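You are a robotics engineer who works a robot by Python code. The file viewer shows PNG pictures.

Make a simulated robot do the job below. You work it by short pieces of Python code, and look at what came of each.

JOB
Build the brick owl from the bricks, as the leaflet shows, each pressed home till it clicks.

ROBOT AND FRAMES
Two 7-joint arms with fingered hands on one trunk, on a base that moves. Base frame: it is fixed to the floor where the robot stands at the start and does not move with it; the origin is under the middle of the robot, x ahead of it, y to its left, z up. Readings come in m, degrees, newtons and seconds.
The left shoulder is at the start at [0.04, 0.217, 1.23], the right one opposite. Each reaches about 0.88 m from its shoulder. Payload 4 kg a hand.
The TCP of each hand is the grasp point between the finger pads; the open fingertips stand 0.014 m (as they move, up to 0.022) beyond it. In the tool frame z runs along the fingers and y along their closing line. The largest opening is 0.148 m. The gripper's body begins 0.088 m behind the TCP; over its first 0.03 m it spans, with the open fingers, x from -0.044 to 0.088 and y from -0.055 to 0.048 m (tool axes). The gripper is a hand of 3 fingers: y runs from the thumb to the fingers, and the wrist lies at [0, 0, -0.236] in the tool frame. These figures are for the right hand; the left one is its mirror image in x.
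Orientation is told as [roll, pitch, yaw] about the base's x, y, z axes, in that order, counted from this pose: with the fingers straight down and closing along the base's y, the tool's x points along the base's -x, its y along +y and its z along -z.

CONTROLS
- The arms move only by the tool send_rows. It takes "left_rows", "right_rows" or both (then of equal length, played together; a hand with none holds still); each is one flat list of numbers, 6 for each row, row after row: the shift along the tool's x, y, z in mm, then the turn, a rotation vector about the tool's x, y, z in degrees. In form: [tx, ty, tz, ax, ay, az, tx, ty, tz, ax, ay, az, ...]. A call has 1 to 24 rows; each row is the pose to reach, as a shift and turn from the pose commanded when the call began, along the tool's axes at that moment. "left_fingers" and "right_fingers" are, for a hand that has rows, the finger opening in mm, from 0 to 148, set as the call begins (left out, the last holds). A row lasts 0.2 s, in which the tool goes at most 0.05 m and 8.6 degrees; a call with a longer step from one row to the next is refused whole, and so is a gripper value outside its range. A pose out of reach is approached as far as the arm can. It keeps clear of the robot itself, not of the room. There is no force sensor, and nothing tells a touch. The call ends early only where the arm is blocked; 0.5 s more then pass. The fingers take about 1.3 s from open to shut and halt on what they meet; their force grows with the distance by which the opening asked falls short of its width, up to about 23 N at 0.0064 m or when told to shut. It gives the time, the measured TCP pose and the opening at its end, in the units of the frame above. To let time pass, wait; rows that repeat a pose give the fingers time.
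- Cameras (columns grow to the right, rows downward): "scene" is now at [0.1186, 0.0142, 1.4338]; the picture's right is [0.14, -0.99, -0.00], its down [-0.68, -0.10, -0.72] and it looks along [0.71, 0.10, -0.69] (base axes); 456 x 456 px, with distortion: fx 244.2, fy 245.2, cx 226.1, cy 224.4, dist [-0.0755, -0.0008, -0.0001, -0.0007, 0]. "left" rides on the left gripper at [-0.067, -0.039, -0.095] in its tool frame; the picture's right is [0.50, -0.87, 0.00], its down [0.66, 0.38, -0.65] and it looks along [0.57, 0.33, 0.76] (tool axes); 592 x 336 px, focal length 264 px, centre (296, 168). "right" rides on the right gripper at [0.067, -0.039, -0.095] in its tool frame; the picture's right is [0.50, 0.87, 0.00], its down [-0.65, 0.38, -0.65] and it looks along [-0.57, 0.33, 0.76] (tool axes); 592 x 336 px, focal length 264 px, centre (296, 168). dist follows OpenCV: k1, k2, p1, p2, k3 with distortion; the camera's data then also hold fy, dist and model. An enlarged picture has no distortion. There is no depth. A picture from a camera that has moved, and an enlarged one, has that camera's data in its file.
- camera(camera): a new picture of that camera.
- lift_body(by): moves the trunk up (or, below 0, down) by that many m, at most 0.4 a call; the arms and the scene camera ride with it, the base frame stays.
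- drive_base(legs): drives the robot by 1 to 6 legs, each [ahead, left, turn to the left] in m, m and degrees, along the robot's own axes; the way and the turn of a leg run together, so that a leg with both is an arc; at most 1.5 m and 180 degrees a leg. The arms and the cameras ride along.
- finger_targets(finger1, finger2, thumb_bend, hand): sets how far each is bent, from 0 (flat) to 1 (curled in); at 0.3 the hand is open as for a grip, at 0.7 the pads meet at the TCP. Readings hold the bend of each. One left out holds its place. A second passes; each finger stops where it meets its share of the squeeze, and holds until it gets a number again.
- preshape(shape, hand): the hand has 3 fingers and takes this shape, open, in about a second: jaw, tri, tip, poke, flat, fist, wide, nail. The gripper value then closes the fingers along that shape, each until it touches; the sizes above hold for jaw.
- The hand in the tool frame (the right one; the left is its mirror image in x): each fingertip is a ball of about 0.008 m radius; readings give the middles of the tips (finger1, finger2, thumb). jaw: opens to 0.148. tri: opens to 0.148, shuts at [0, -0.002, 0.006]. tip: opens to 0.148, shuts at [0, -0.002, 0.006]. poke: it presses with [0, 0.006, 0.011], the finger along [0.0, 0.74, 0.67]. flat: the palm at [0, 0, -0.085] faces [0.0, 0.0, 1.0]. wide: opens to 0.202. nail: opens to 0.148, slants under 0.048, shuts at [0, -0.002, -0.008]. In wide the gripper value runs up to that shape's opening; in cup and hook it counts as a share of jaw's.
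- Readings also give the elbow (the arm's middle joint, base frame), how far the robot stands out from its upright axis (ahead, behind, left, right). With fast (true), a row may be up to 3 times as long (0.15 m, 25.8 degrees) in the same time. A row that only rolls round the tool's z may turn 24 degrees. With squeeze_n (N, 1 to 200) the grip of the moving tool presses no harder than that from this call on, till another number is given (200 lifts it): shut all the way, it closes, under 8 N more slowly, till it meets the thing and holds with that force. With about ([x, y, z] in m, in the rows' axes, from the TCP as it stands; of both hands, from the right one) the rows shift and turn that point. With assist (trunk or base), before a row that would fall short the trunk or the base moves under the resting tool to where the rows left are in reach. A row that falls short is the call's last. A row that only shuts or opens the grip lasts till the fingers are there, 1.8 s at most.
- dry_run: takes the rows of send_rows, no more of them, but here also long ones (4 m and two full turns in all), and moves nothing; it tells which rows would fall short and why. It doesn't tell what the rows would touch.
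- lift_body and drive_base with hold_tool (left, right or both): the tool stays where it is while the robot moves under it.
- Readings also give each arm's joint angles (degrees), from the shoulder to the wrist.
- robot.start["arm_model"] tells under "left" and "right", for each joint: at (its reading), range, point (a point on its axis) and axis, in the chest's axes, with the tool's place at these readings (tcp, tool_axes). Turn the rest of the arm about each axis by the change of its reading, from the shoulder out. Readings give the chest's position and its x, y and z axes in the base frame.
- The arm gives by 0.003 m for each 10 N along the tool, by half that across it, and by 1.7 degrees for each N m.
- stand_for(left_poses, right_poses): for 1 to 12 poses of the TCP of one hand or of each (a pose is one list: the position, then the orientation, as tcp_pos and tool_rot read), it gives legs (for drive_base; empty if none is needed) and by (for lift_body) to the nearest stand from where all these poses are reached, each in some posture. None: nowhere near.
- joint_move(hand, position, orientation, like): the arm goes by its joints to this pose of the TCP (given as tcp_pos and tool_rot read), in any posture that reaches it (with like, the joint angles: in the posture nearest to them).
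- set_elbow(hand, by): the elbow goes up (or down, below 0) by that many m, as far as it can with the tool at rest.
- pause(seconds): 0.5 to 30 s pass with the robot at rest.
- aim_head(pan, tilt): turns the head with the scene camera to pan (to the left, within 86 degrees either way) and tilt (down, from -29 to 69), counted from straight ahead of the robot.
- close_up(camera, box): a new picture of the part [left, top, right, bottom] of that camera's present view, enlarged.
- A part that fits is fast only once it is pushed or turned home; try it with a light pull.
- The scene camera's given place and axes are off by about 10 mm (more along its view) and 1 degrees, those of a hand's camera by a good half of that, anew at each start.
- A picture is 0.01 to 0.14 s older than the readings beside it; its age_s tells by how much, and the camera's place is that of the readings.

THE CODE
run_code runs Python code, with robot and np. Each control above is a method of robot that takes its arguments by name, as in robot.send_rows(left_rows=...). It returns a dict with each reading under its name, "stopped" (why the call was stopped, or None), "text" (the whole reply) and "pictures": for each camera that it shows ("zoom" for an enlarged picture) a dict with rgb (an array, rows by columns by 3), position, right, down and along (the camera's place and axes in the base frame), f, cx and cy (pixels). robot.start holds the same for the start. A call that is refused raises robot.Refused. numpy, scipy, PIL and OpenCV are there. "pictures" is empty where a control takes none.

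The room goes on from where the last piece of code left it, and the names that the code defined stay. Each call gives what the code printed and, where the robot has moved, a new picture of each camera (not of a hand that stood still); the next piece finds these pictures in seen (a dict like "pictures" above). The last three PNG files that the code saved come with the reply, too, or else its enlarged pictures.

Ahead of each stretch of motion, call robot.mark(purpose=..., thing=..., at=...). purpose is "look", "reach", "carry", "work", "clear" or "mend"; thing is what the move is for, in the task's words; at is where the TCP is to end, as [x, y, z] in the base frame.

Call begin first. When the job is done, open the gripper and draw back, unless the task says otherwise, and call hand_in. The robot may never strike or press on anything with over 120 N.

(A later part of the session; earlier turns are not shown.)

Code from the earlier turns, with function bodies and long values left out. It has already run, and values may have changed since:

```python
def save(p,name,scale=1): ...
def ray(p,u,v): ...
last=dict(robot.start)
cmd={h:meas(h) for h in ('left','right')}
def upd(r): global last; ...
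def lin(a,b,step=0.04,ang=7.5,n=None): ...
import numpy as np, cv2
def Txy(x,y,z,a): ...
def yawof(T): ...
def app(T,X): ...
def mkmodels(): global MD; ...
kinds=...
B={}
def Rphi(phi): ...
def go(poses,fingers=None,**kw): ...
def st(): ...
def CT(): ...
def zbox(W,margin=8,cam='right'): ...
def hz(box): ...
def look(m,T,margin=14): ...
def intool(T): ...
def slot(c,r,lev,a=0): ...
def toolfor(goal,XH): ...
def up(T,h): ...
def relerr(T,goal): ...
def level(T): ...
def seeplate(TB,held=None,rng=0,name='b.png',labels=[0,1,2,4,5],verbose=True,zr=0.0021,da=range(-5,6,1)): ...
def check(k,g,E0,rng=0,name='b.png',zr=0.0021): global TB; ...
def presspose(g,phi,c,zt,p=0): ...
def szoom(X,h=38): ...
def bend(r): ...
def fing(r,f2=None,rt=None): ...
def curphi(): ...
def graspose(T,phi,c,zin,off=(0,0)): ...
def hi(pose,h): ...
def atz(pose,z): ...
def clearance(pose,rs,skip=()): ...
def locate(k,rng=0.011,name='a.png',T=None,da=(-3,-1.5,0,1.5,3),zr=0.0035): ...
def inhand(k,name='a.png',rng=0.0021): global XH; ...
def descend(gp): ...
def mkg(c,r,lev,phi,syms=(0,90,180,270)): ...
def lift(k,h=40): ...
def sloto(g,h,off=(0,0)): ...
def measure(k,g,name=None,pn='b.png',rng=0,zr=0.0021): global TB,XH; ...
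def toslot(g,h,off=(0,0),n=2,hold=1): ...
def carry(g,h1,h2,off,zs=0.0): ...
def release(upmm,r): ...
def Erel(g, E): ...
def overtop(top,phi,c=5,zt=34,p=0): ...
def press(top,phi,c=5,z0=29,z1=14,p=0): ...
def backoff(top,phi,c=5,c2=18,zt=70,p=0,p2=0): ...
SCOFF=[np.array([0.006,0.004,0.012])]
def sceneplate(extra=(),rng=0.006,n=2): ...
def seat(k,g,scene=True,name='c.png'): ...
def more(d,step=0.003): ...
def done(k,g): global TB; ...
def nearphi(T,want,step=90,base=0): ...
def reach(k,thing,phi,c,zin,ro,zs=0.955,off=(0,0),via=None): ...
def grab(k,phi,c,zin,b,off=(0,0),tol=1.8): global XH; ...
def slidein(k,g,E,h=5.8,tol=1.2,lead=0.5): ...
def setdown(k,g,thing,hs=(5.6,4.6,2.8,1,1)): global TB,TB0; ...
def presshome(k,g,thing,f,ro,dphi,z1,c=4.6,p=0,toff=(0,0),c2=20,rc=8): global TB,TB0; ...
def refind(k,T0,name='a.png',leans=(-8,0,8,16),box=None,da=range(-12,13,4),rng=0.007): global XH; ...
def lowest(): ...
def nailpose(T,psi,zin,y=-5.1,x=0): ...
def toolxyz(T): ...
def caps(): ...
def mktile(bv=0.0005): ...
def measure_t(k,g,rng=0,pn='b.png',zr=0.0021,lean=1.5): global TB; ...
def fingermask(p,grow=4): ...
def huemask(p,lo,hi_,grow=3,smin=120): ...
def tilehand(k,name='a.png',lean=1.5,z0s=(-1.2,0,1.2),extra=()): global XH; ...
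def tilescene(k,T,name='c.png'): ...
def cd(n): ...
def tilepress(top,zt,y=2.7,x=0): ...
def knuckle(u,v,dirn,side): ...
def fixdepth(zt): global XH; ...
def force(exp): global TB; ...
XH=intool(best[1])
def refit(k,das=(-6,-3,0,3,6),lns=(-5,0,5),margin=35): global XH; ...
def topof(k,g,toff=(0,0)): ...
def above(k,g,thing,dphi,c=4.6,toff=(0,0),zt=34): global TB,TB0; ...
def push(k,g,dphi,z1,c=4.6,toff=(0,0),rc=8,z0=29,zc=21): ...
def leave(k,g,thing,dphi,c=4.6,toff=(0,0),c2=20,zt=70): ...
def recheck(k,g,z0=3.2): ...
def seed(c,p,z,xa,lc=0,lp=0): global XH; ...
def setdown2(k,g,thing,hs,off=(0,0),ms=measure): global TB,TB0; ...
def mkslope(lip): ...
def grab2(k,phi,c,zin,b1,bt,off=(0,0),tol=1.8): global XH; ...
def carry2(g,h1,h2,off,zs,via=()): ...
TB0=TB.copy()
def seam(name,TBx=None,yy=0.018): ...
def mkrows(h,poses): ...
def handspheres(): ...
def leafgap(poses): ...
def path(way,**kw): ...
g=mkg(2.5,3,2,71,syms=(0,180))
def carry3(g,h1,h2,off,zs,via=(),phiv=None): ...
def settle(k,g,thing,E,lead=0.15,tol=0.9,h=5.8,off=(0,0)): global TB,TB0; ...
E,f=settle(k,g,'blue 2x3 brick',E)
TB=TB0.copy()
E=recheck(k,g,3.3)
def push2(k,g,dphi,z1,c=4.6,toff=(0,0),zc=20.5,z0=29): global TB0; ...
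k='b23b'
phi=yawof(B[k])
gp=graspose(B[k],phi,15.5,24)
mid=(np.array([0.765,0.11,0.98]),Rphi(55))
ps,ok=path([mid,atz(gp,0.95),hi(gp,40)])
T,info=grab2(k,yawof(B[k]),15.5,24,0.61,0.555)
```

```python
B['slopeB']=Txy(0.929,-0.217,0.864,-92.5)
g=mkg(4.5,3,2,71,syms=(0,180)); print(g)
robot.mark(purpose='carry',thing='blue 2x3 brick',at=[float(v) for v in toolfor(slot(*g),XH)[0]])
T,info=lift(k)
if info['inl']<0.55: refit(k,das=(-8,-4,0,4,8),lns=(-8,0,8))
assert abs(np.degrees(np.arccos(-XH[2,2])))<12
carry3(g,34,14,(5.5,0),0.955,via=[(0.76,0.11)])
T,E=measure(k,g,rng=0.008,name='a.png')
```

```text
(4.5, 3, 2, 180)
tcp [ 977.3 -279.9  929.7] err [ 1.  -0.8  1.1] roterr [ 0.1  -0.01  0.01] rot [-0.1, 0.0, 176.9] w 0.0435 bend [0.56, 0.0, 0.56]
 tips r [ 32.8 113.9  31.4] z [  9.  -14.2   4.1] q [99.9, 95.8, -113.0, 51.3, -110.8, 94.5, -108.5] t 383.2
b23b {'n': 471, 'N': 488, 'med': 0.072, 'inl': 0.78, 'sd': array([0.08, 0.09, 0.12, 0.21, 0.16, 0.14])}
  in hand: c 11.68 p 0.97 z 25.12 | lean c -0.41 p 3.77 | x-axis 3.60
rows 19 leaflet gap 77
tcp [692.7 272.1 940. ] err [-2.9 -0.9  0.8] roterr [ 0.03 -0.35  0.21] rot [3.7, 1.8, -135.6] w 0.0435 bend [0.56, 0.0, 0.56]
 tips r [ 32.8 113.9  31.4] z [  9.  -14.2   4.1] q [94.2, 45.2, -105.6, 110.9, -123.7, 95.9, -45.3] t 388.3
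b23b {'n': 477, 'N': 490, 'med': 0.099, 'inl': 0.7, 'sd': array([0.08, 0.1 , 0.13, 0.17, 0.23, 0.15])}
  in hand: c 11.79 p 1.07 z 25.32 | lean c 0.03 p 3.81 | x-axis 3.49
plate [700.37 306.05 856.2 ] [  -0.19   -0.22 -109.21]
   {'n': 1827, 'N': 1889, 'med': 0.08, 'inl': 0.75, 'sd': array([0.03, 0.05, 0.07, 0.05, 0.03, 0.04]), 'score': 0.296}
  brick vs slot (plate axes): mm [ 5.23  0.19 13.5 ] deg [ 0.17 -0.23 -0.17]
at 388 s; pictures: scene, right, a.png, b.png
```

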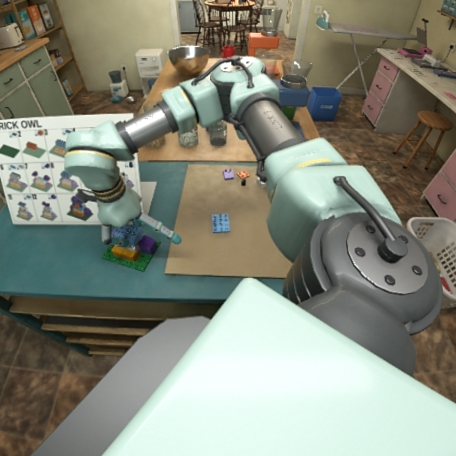

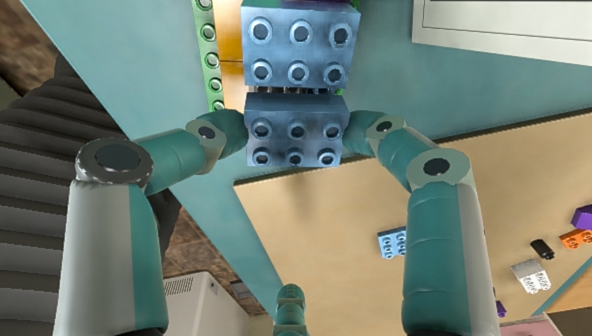

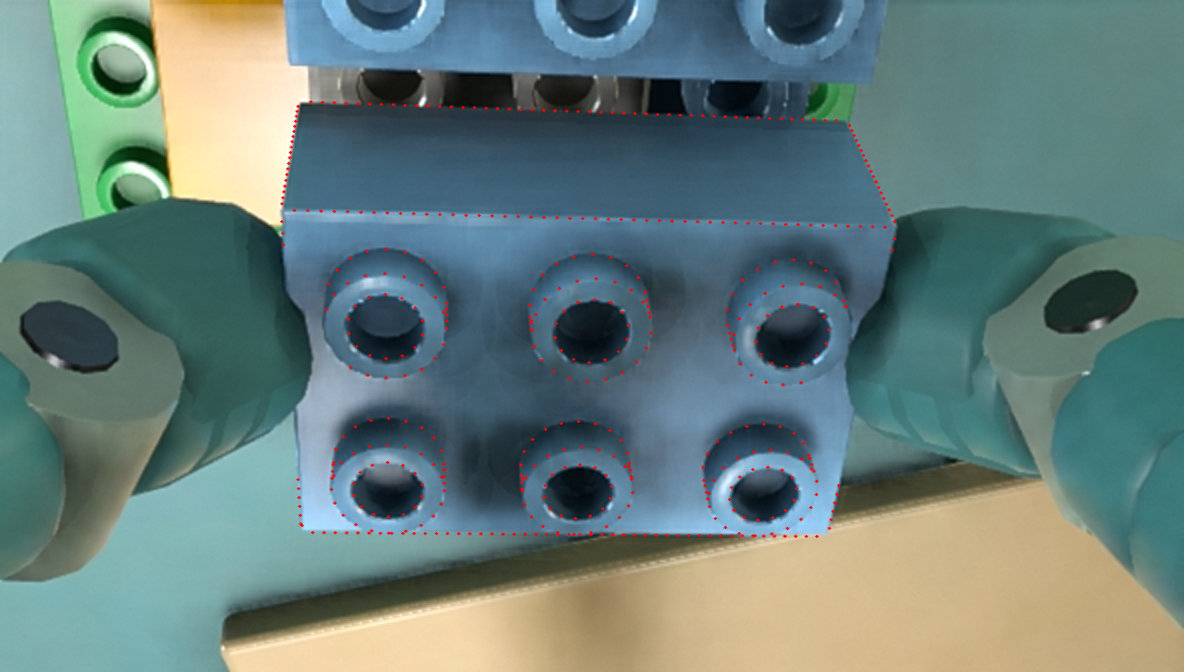

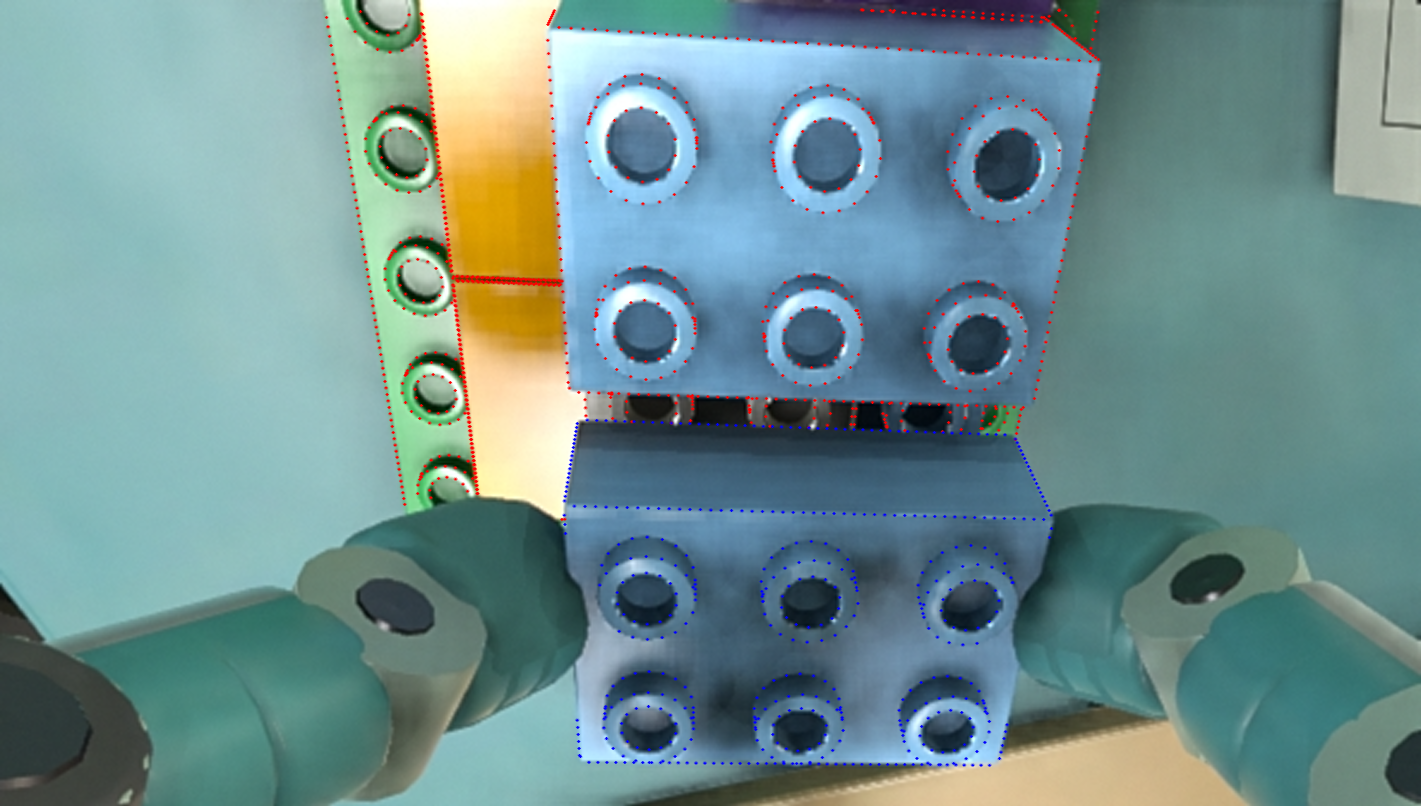

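```python
E,f=settle(k,g,'blue 2x3 brick',E)
assert np.abs(E[:2,3]).max()<0.0007 and E[2,3]<0.0042
release(f*0.3,43); TB=TB0.copy()
E=above(k,g,'blue 2x3 brick',180,c=3.8); st()
E=recheck(k,g,3.3)
assert np.abs(E[:2,3]).max()<0.0008 and E[2,3]<0.0045
push2(k,g,180,4.0,c=3.8,zc=18.3)
print(leave(k,g,'blue 2x3 brick',180,c=3.8,c2=14,zt=66))
```

```text
b23b {'n': 471, 'N': 494, 'med': 0.106, 'inl': 0.65, 'sd': array([0.09, 0.16, 0.16, 0.22, 0.26, 0.16])}
  in hand: c 12.05 p 0.99 z 24.93 | lean c -0.23 p 4.20 | x-axis 3.53
plate [700.29 306.34 855.94] [  -0.54    0.24 -109.02]
   {'n': 2096, 'N': 2172, 'med': 0.078, 'inl': 0.76, 'sd': array([0.03, 0.03, 0.06, 0.03, 0.03, 0.03]), 'score': 0.285}
  brick vs slot (plate axes): mm [-0.51 -0.35  6.62] deg [-0.05 -0.22 -0.21]
tcp [695.1 277.1 929.4] err [-2.1 -0.3  3. ] roterr [ 0.13 -0.33  0.35] rot [3.3, 2.2, -135.1] w 0.0434 bend [0.56, 0.0, 0.56]
 tips r [ 33.7 113.9  29.9] z [  7.7 -14.2   4.7] q [92.8, 44.7, -105.7, 109.7, -124.5, 94.3, -45.4] t 390.6
b23b {'n': 454, 'N': 493, 'med': 0.088, 'inl': 0.69, 'sd': array([0.1 , 0.16, 0.17, 0.22, 0.26, 0.16])}
  in hand: c 12.29 p 1.06 z 23.95 | lean c -0.16 p 4.47 | x-axis 3.97
plate [700.5  305.52 854.34] [  -0.3    -0.2  -109.29]
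   {'n': 2179, 'N': 2242, 'med': 0.077, 'inl': 0.77, 'sd': array([0.03, 0.03, 0.05, 0.03, 0.03, 0.03]), 'score': 0.283}
  brick vs slot (plate axes): mm [-0.63 -0.24  4.03] deg [-0.51  0.35 -0.17]
force ~ 5.3
nudge
b23b {'n': 463, 'N': 500, 'med': 0.087, 'inl': 0.73, 'sd': array([0.09, 0.16, 0.17, 0.21, 0.26, 0.16])}
  in hand: c 12.38 p 1.18 z 23.80 | lean c -0.53 p 4.53 | x-axis 3.90
plate [700.81 304.83 853.54] [   0.05   -0.25 -109.13]
   {'n': 2178, 'N': 2261, 'med': 0.079, 'inl': 0.76, 'sd': array([0.03, 0.03, 0.05, 0.03, 0.03, 0.03]), 'score': 0.283}
  brick vs slot (plate axes): mm [-0.58 -0.2   3.9 ] deg [-0.44  0.41 -0.06]
plate [700.78 306.56 855.99] [  -0.04   -0.08 -109.19]
   {'n': 2801, 'N': 2894, 'med': 0.079, 'inl': 0.77, 'sd': array([0.02, 0.03, 0.05, 0.02, 0.02, 0.02]), 'score': 0.286}
b23b {'n': 459, 'N': 471, 'med': 0.076, 'inl': 0.79, 'sd': array([0.11, 0.16, 0.18, 0.23, 0.27, 0.15]), 'score': 0.271}
  brick vs slot: mm [0.15 0.   3.32] deg [-0.02 -0.38  0.08]
tcp [699.5 282.3 954.3] err [-2.4 -1.2  1. ] roterr [ 0.07 -0.08  0.43] rot [0.0, 0.1, -138.7] w 0.0586 bend [0.51, 0.0, 0.51]
 tips r [ 43.1 113.9  41.7] z [  6.1 -14.2   5.4] q [94.3, 46.0, -102.8, 107.1, -119.1, 95.5, -47.2] t 394.4
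{'n': 464, 'N': 471, 'med': 0.077, 'inl': 0.79, 'sd': array([0.11, 0.15, 0.17, 0.23, 0.26, 0.14])}
  brick vs slot: mm [ 0.21 -0.03  3.33] deg [ 0.04 -0.34  0.13]
tcp [701.5 286.2 938.1] err [-0.3  1.  14.7] roterr [ 0.9  -0.28  0.19] rot [-0.5, 0.8, -139.0] w 0.0 bend [0.7, 0.0, 0.71]
 tips r [  7.9 113.9   6.9] z [  5.  -14.2   5. ] q [91.9, 45.4, -102.8, 105.6, -120.2, 93.1, -46.6] t 398.3
plate [699.92 303.27 841.84] [  -0.18   -0.74 -109.11]
   {'n': 2849, 'N': 2939, 'med': 0.077, 'inl': 0.75, 'sd': array([0.02, 0.03, 0.05, 0.03, 0.02, 0.02]), 'score': 0.298}
  in hand: c 0.99 p 0.43 z 37.17 | lean c 0.74 p 0.18 | x-axis -0.07
force 47.2
plate [699.97 309.06 855.85] [  -0.23   -0.07 -108.66]
   {'n': 2321, 'N': 2398, 'med': 0.076, 'inl': 0.74, 'sd': array([0.02, 0.03, 0.07, 0.03, 0.03, 0.02]), 'score': 0.275}
b23b {'n': 461, 'N': 467, 'med': 0.059, 'inl': 0.86, 'sd': array([0.14, 0.18, 0.25, 0.31, 0.35, 0.13]), 'score': 0.285}
  brick vs slot: mm [ 0.54 -0.08  0.91] deg [-0.37 -0.97  0.  ]
scene plate 0.143 0.51 [-0.0052  0.0017  0.0172]
  seat hand z 0.21 corners [0.22 0.06 0.36 0.2 ] n 460 med 0.072
  seat scene z 0.63 corners [0.49 0.18 1.08 0.78] n 1161 med 0.16
  seat both z 0.16 corners [0.07 0.03 0.28 0.25] n 1618 med 0.129
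(np.float64(0.15882123544819216), array([0.0713, 0.0335, 0.2841, 0.2464]))
at 400 s; pictures: scene, right, a.png, b.png, c.png
```

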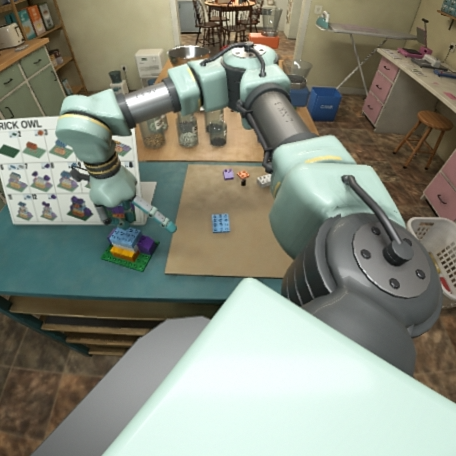

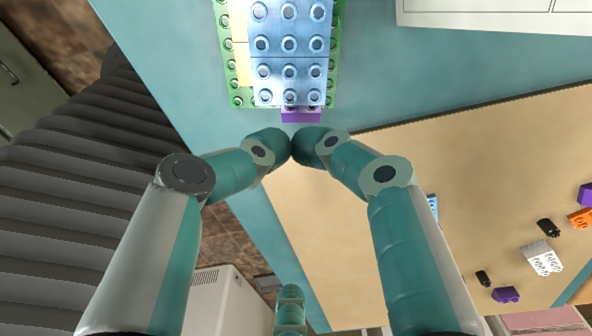

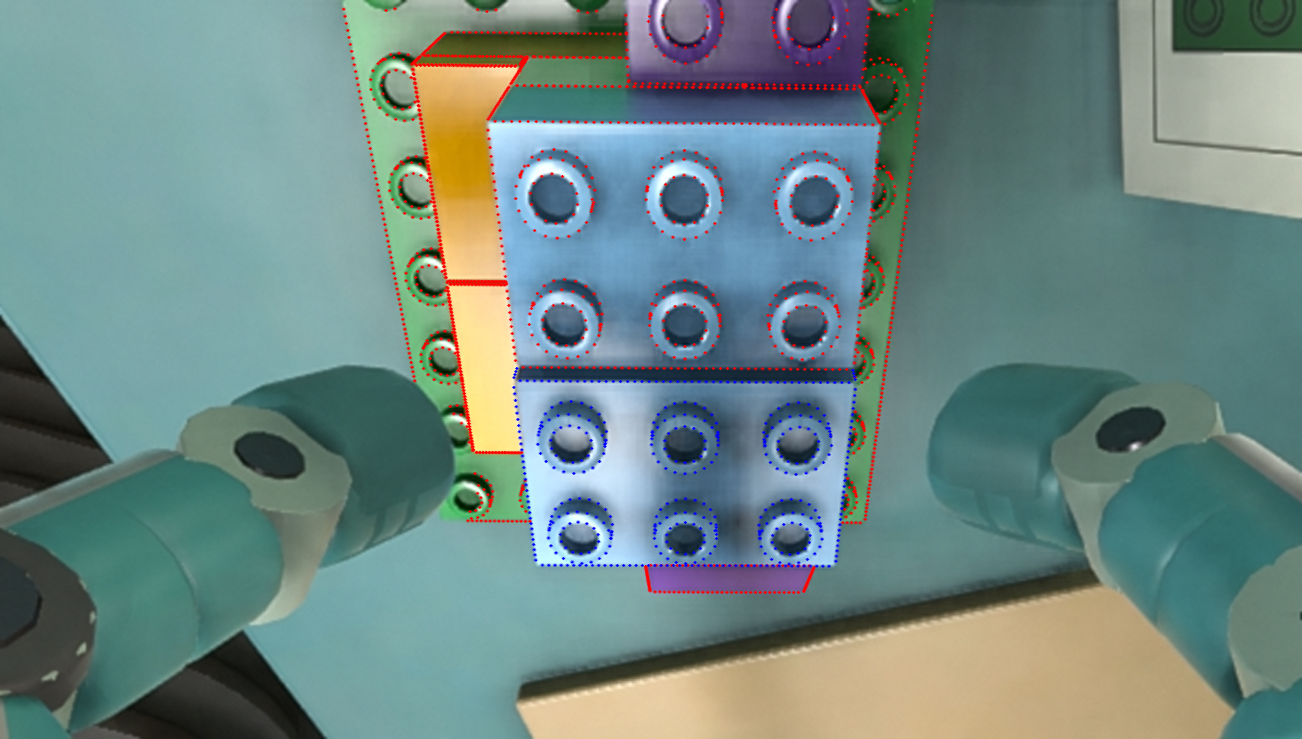

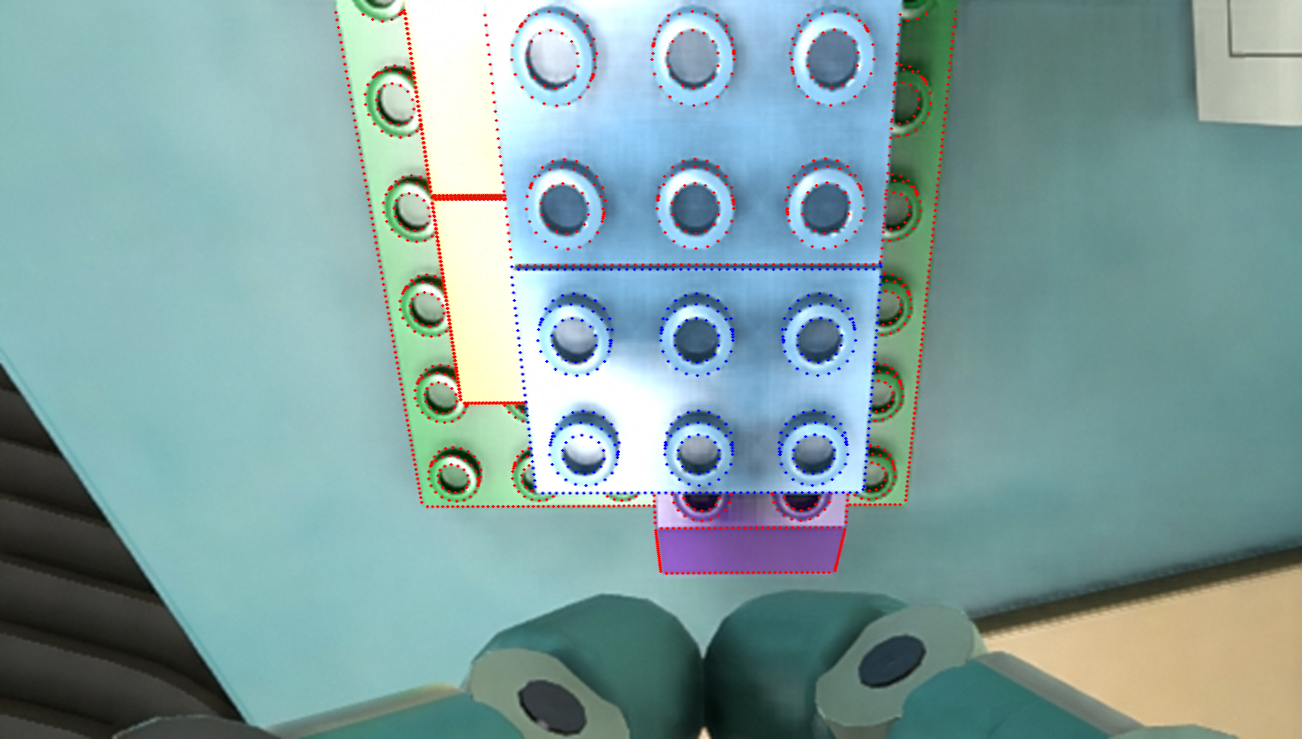

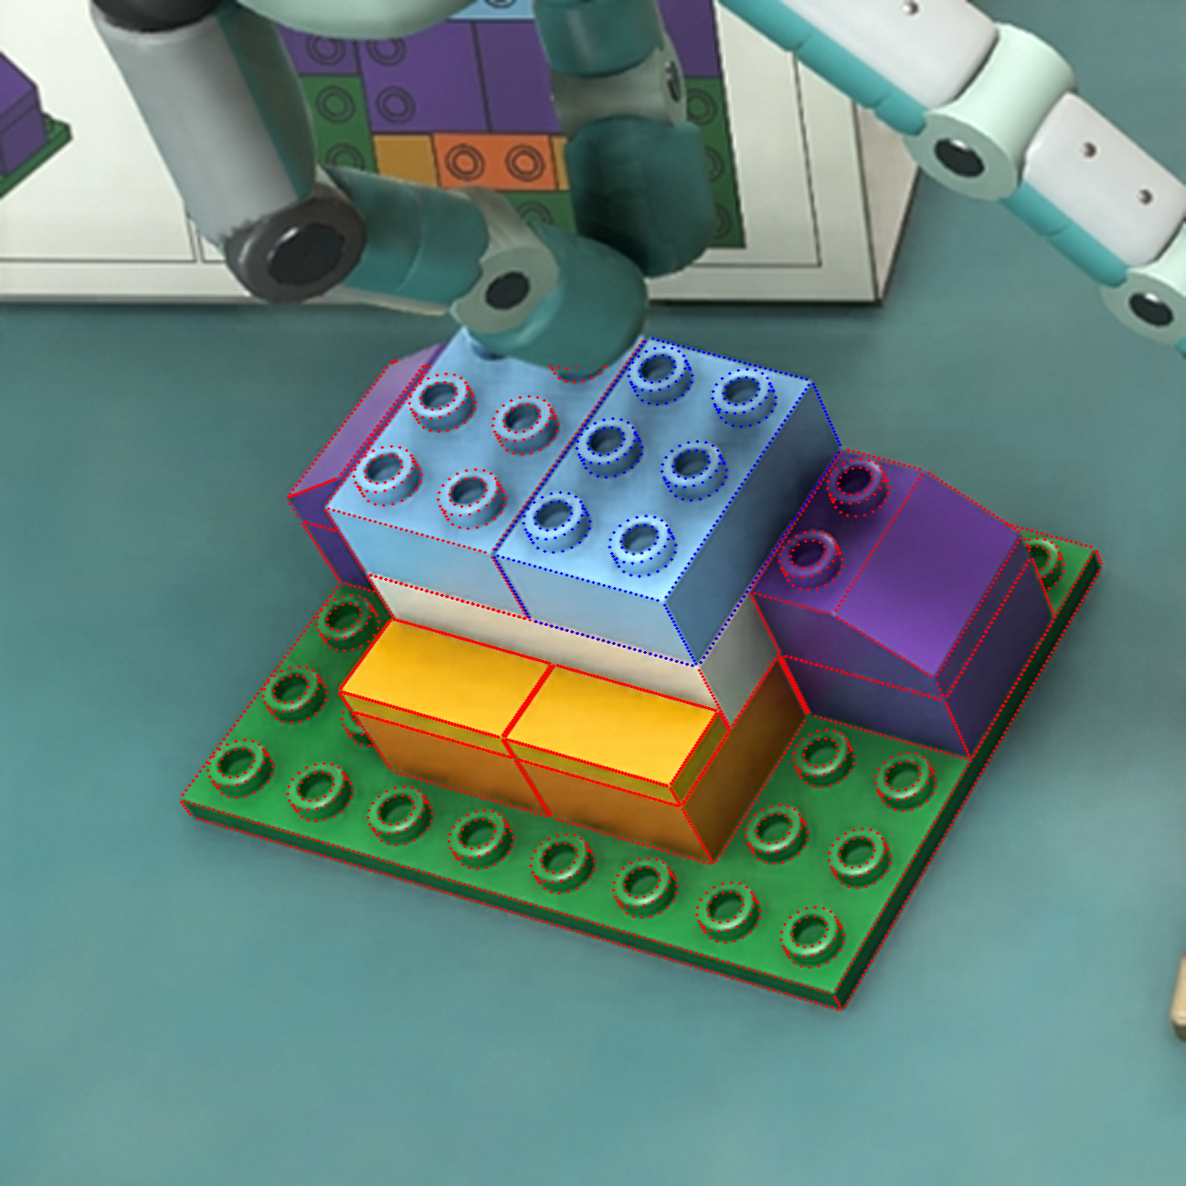

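```python
q=szoom(app(slot(*g[:3],0),[0.0,-0.015,0.003])+SCOFF[0],15); save(q,'c.png',2.4)
p=hz(zbox(app(slot(*g[:3],0),[[-0.016,y,0.0192] for y in (-0.026,0.026)]),10)); save(p,'a.png',2.4)
```

```text
at 400 s; pictures: c.png, a.png
```

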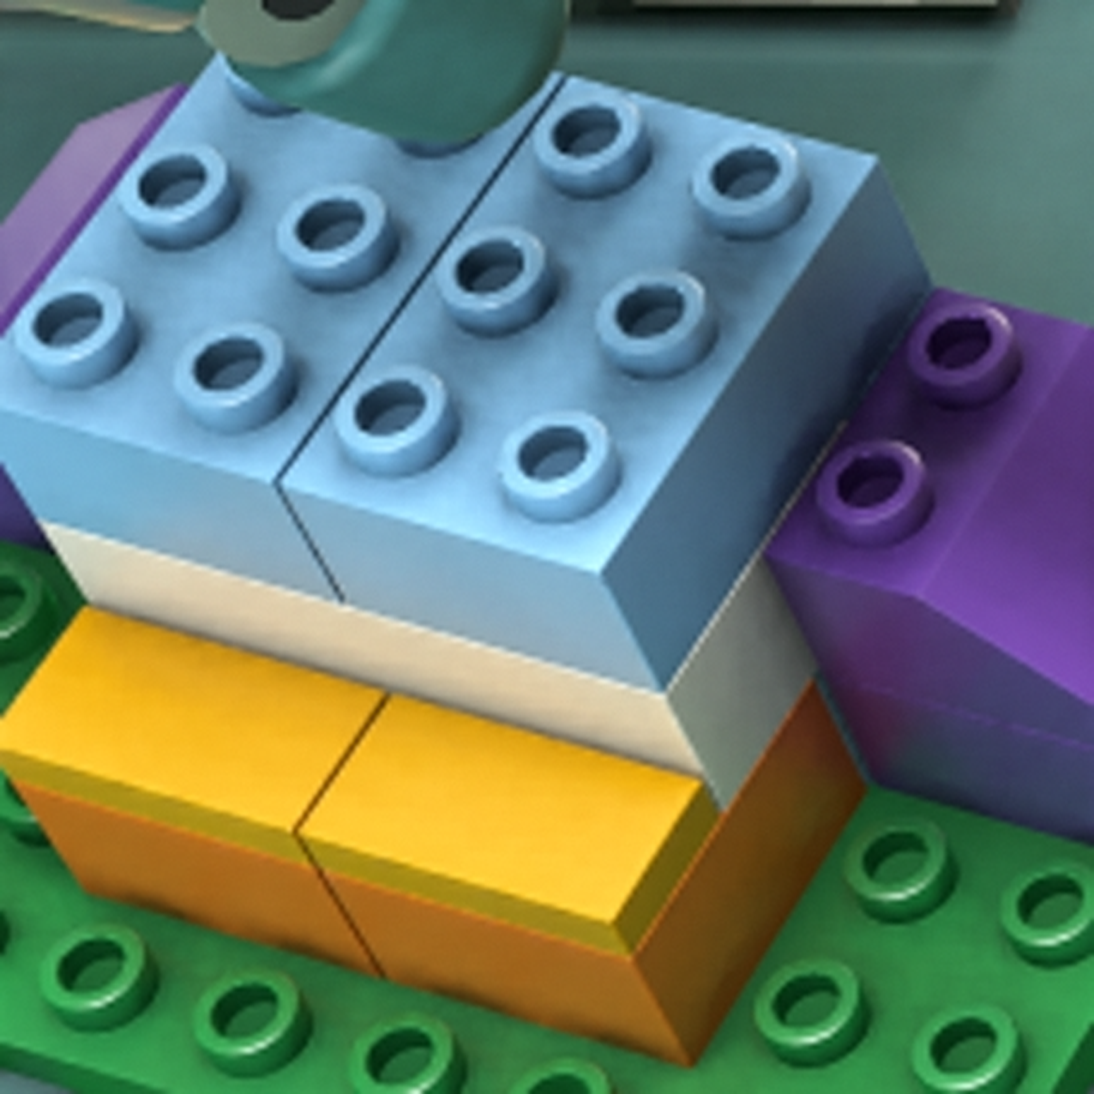

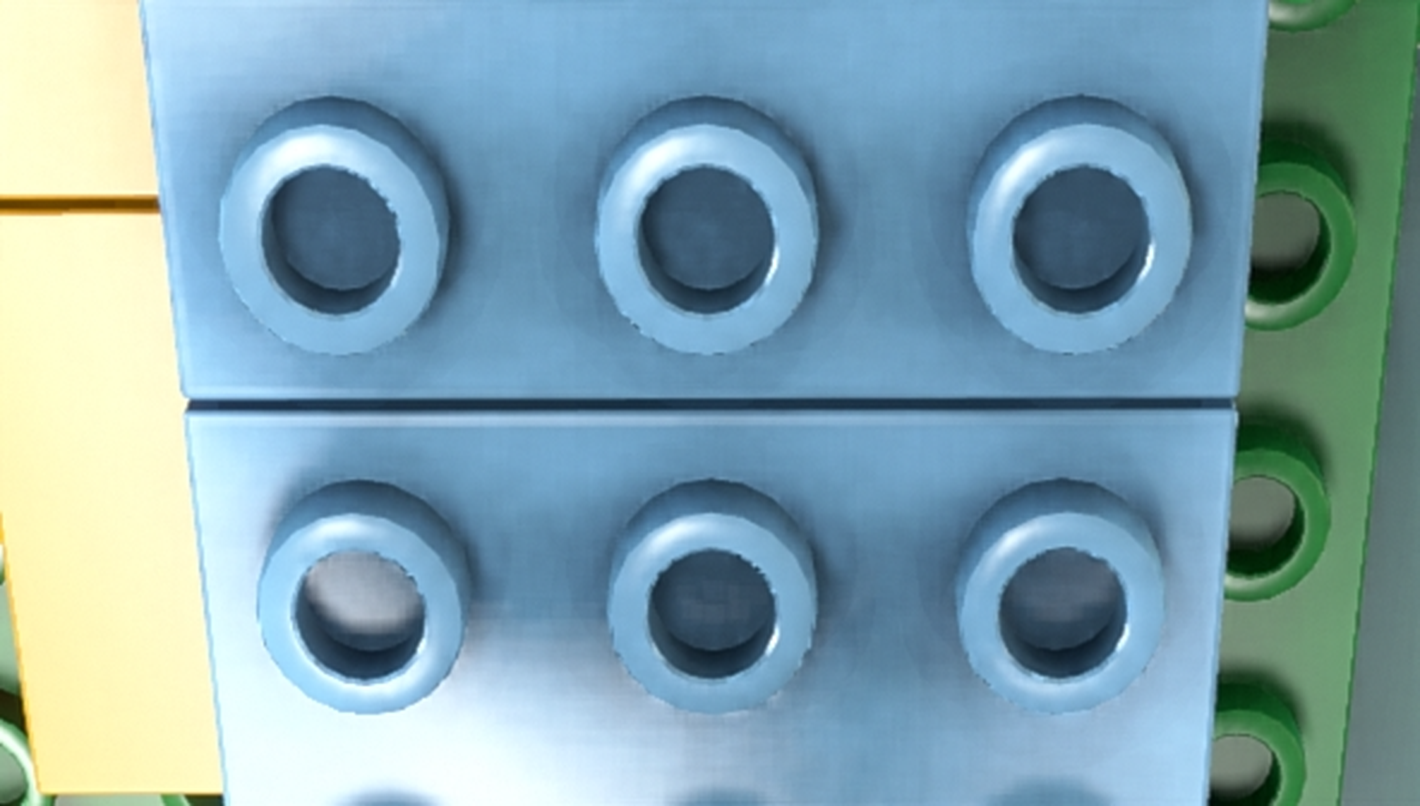

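```python
done(k,g)
k='oplate'
def beakpose(T,phi,c,zin):
    d=np.array([np.cos(np.radians(phi)),np.sin(np.radians(phi)),0])
    return presspose(T[:3,3]+0.008*d,phi,c,zin)
for ph in (30.3,-59.7,-149.7,120.3):
    gp=beakpose(B[k],ph,9.3,27)
    print(ph,clearance(gp,[(25,6),(114,-14),(25,6)],skip=[k]))
```

```text
30.3 [(42.4, 'slopeA'), (28.5, 'w24a'), (-6.7, 'slopeA')]
-59.7 [(9.5, 'w24a'), (42.3, 'slopeA'), (28.3, 'slopeA')]
-149.7 [(1.8, 'blk1'), (78.9, 'slopeA'), (25.3, 'w24a')]
120.3 [(-0.2, 'slopeA'), (58.9, 'w24a'), (-4.5, 'blk1')]
at 400 s; pictures: none, as the robot has not moved
```

```python
phi=nearphi(B[k],-60); gp=beakpose(B[k],phi,9.3,27)
mid=(np.array([0.78,0.14,0.98]),Rphi(10))
ps,ok=path([mid,atz(gp,0.95),hi(gp,40)]); assert ok
robot.mark(purpose='reach',thing='orange 2x2 plate',at=[float(v) for v in gp[0]])
fing(25.5)
go(ps+[ps[-1]]); st()
locate('w24a',name='b.png')
T,info=locate(k); intool(T)
phi=nearphi(B[k],-60); gp=beakpose(B[k],phi,9.3,27)
print(clearance(gp,[(25,6),(114,-14),(25,6)],skip=[k]))
```

```text
rows 20 leaflet gap 49
tcp [994.8 -15.7 931.7] err [-0.4 -0.1  1.2] roterr [-0.3 -0.2  0.4] rot [-0.2, 0.3, 90.7] w 0.0306 bend [0.6, 0.0, 0.61]
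 tips r [ 27.  113.9  25.6] z [  5.5 -14.2   5.9] q [84.8, 75.2, -95.8, 63.4, -115.4, 95.3, 10.6] t 406.1
w24a [958.27 -95.93 863.97] [  0.     0.   115.36]
   {'n': 472, 'N': 488, 'med': 0.063, 'inl': 0.78, 'sd': array([0.1 , 0.03, 0.18, 0.1 ]), 'score': 0.261}
oplate [995.21 -17.53 863.54] [ 0.    0.   29.87]
   {'n': 367, 'N': 373, 'med': 0.071, 'inl': 0.84, 'sd': array([0.07, 0.12, 0.28, 0.14]), 'score': 0.293}
  in hand: c 1.64 p 0.96 z 66.96 | lean c 0.00 p 0.00 | x-axis -89.57
[(9.1, 'w24a'), (42.0, 'slopeA'), (29.0, 'slopeA')]
at 406 s; pictures: scene, right, b.png, a.png
```

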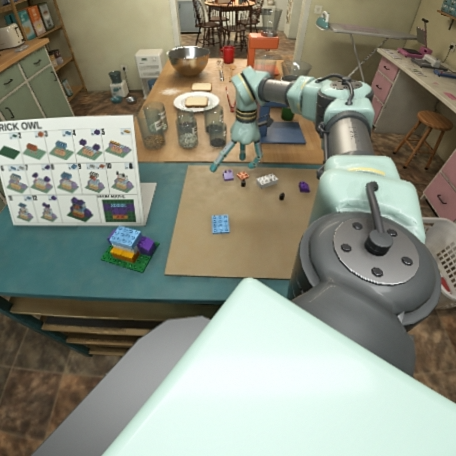

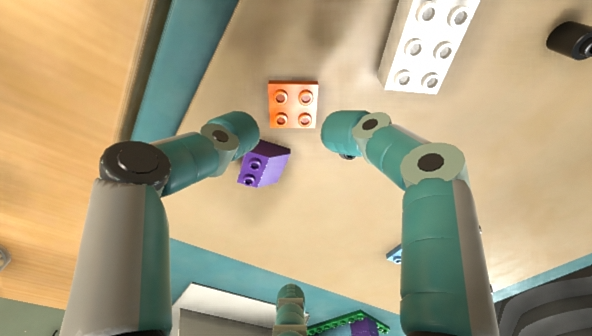

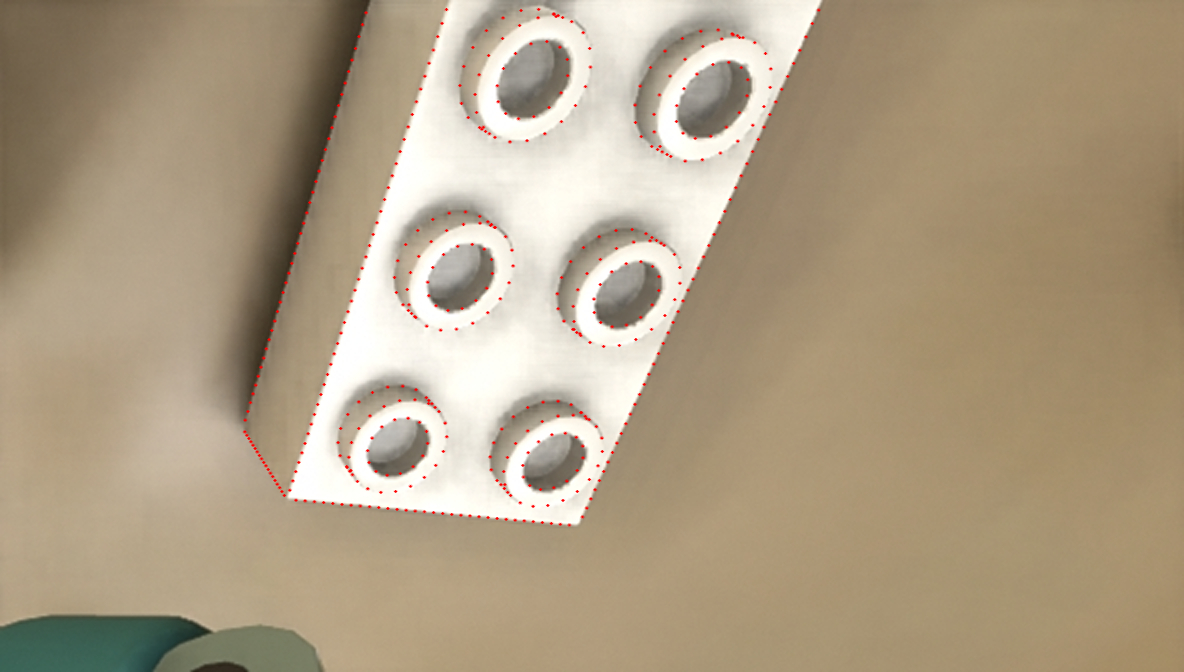

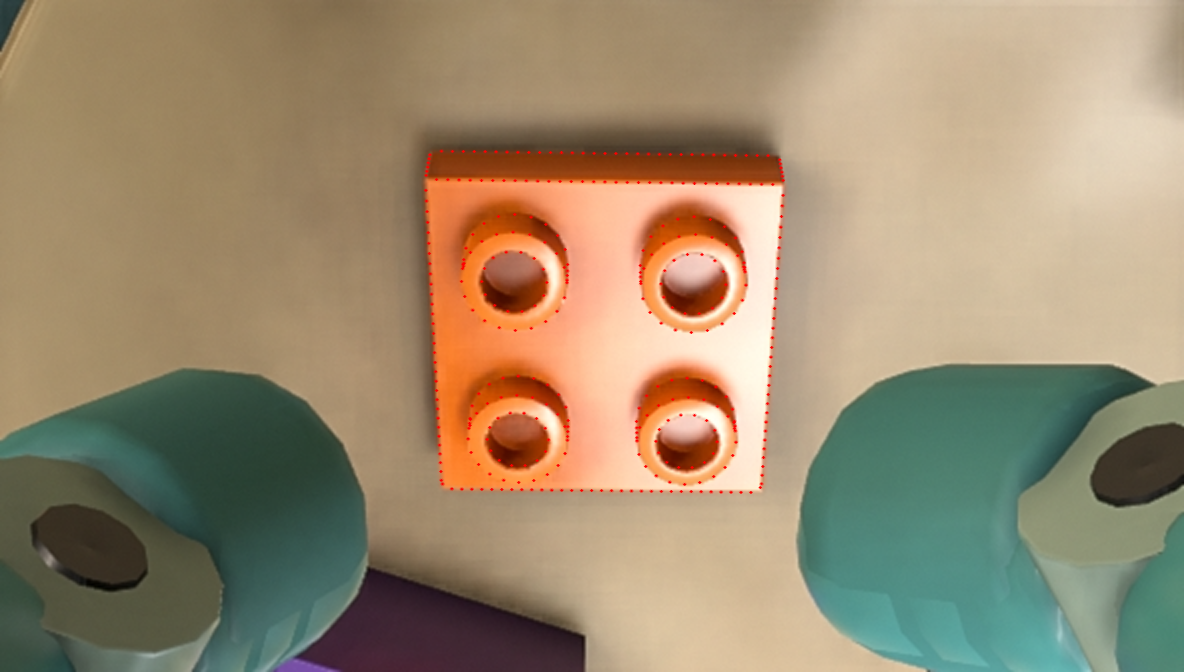

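```python
from scipy.optimize import least_squares
bx=None
p=look(MD['p22'],B[k],22)
save(p,'a.png',2)
def tipfit(p,pts,u):
    Ti=np.linalg.inv(CT()); R_=[]
    for a,b in pts:
        o,d=ray(p,a/2,b/2); R_.append((app(Ti,o),Ti[:3,:3]@d/np.linalg.norm(d)))
    def f(x):
        c=np.r_[u*x[0],x[1]]*1e-3
        return [np.linalg.norm(np.cross(c-o,d))*1e3-x[2] for o,d in R_]
    s=least_squares(f,[28,10,9]); print('r,z,rho',s.x.round(2),'res',np.round(s.fun,2))
print(p['cx'],p['cy'],p['f'],last['right_fingertips'])
```

```text
305.7 387.5 930.8 [[0.0236, 0.0131, 0.0055], [-0.0981, 0.0579, -0.0142], [-0.0003, -0.0256, 0.0059]]
at 406 s; pictures: a.png
```

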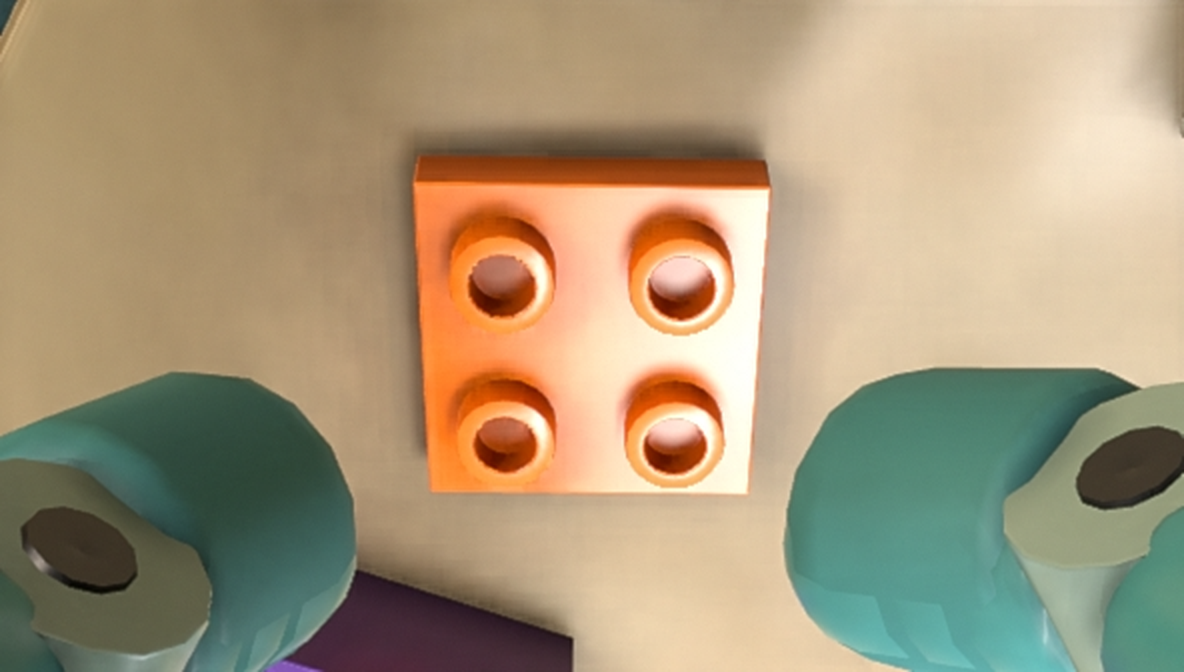

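```python
tipfit(p,[(175,372),(245,379),(295,405),(330,447),(352,495),(356,545),(345,598),(315,640)],np.array([0,-1.]))
tipfit(p,[(930,368),(875,381),(830,415),(798,465),(784,535),(793,590),(825,642)],np.array([.866,.5]))
```

```text
r,z,rho [29.55  8.54 10.69] res [-0.05  0.03  0.1  -0.08 -0.02 -0.06  0.09 -0.02]
r,z,rho [29.29  9.3  11.1 ] res [-0.12  0.14  0.07 -0.05 -0.09  0.02  0.04]
at 406 s; pictures: none, as the robot has not moved
```

```python
gp=beakpose(B[k],phi,10.7,25.3)
descend(gp); st()
T,info=locate(k,rng=0); XH=intool(T)
```

```text
tcp [993.7 -14.6 890.2] err [-0.2  0.6  1.4] roterr [ 0.3  -0.2   0.23] rot [-0.2, -0.3, 90.1] w 0.0306 bend [0.6, 0.0, 0.61]
 tips r [ 27.  113.9  25.6] z [  5.5 -14.2   5.9] q [78.0, 73.9, -94.7, 61.6, -110.6, 87.6, 13.3] t 407.4
oplate [995.69 -18.47 864.26] [ 0.    0.   30.09]
   {'n': 323, 'N': 335, 'med': 0.072, 'inl': 0.82, 'sd': array([0.08, 0.13, 0.24, 0.15]), 'score': 0.242}
  in hand: c 3.76 p 0.06 z 24.58 | lean c 0.00 p 0.00 | x-axis -90.21
at 407 s; pictures: scene, right, a.png
```

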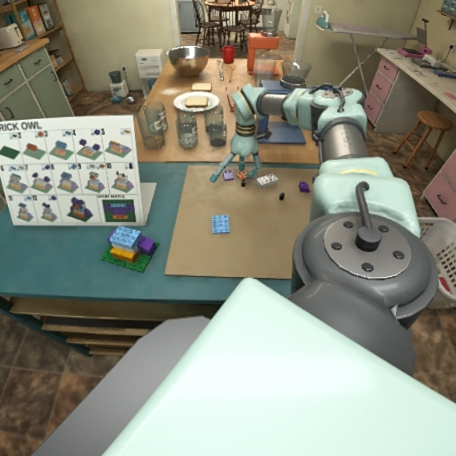

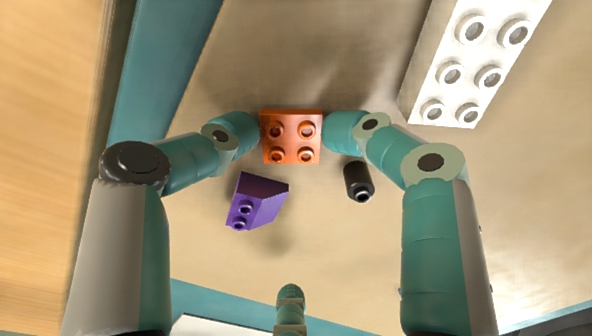

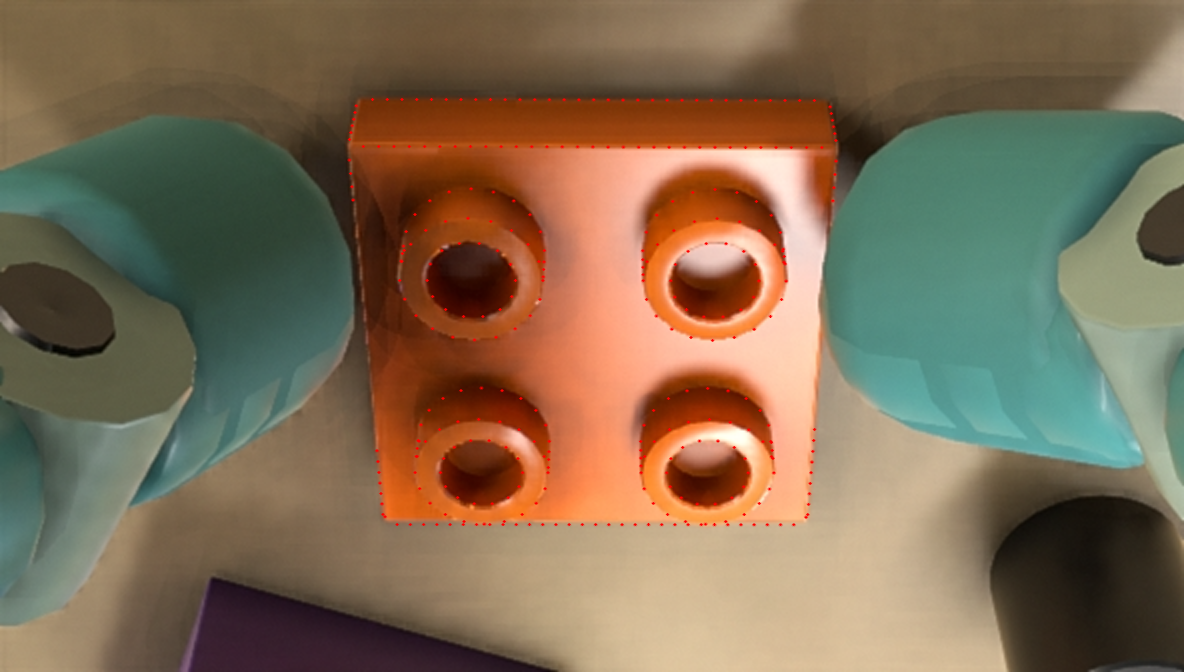

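```python
upd(robot.finger_targets(finger1=0.668,thumb_bend=0.643,hand='right')); st()
T,info=inhand(k,name='b.png')
if info['inl']<0.55:
    refit(k,das=(-8,-4,0,4,8),lns=(-8,0,8)); T,info=inhand(k,name='b.png')
```

```text
tcp [993.5 -16.  890.9] err [-0.4 -0.8  2.1] roterr [ 0.2  -0.3   0.13] rot [-0.3, -0.2, 90.0] w 0.0165 bend [0.64, 0.0, 0.64]
 tips r [ 18.2 113.9  16.9] z [  7.6 -14.2   4.5] q [78.1, 74.0, -94.7, 61.7, -110.8, 87.7, 13.4] t 408.5
oplate {'n': 197, 'N': 203, 'med': 0.074, 'inl': 0.78, 'sd': array([0.18, 0.23, 0.37, 0.44, 0.66, 0.33])}
  in hand: c 0.62 p -3.09 z 26.25 | lean c -0.20 p -1.81 | x-axis -84.50
at 408 s; pictures: scene, right, b.png
```

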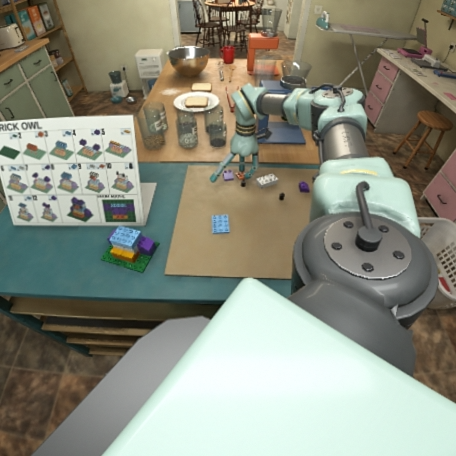

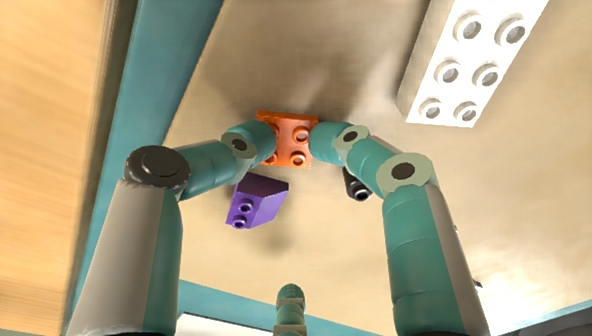

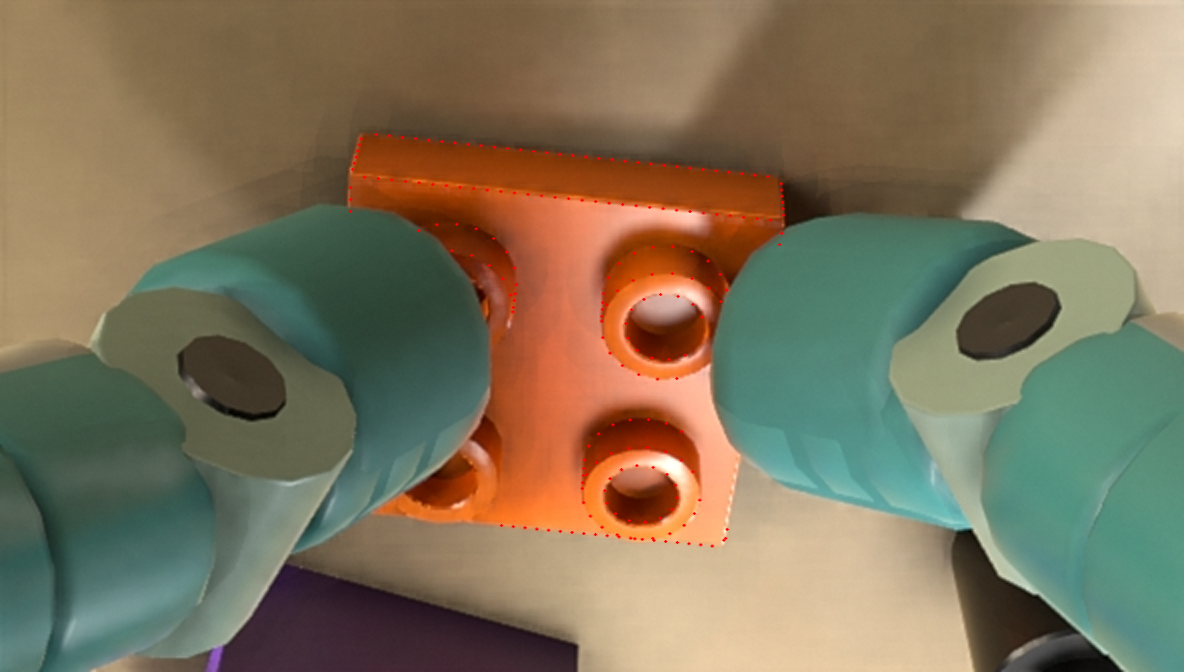

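```python
robot.mark(purpose='mend',thing='orange 2x2 plate',at=[float(v) for v in cmd['right'][0]])
B[k]=level(CT()@XH); B[k][2,3]=0.8643
fing(26.5)
T,info=locate(k,rng=0.005,name=None); XH=intool(T)
phi=nearphi(B[k],-60); gp=beakpose(B[k],phi,11.6,22.4)
print(phi,clearance(gp,[(26,6),(114,-14),(26,6)],skip=[k]))
go(lin(cmd['right'],gp,n=2)+[gp,gp]); st()
T,info=locate(k,rng=0); XH=intool(T)
```

```text
oplate [997.53 -14.37 864.07] [ 0.    0.   24.38]
   {'n': 328, 'N': 335, 'med': 0.08, 'inl': 0.77, 'sd': array([0.09, 0.14, 0.25, 0.16]), 'score': 0.26}
  in hand: c 1.11 p -3.58 z 24.77 | lean c 0.00 p 0.00 | x-axis -84.51
-65.62363839411759 [(8.4, 'w24a'), (42.8, 'slopeA'), (27.6, 'slopeA')]
tcp [994.9  -9.5 887.8] err [-1.1  1.6  1.3] roterr [ 0.3  -0.03  0.42] rot [0.0, -0.3, 84.8] w 0.031 bend [0.6, 0.0, 0.6]
 tips r [ 26.4 113.9  26.9] z [  5.6 -14.2   6. ] q [77.5, 73.0, -94.3, 60.5, -110.6, 87.7, 18.4] t 410.4
oplate [998.05 -15.16 864.1 ] [ 0.    0.   24.05]
   {'n': 328, 'N': 335, 'med': 0.067, 'inl': 0.79, 'sd': array([0.07, 0.14, 0.24, 0.15]), 'score': 0.237}
  in hand: c 4.54 p -0.15 z 22.37 | lean c 0.00 p 0.00 | x-axis -89.68
at 410 s; pictures: scene, right, a.png
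```

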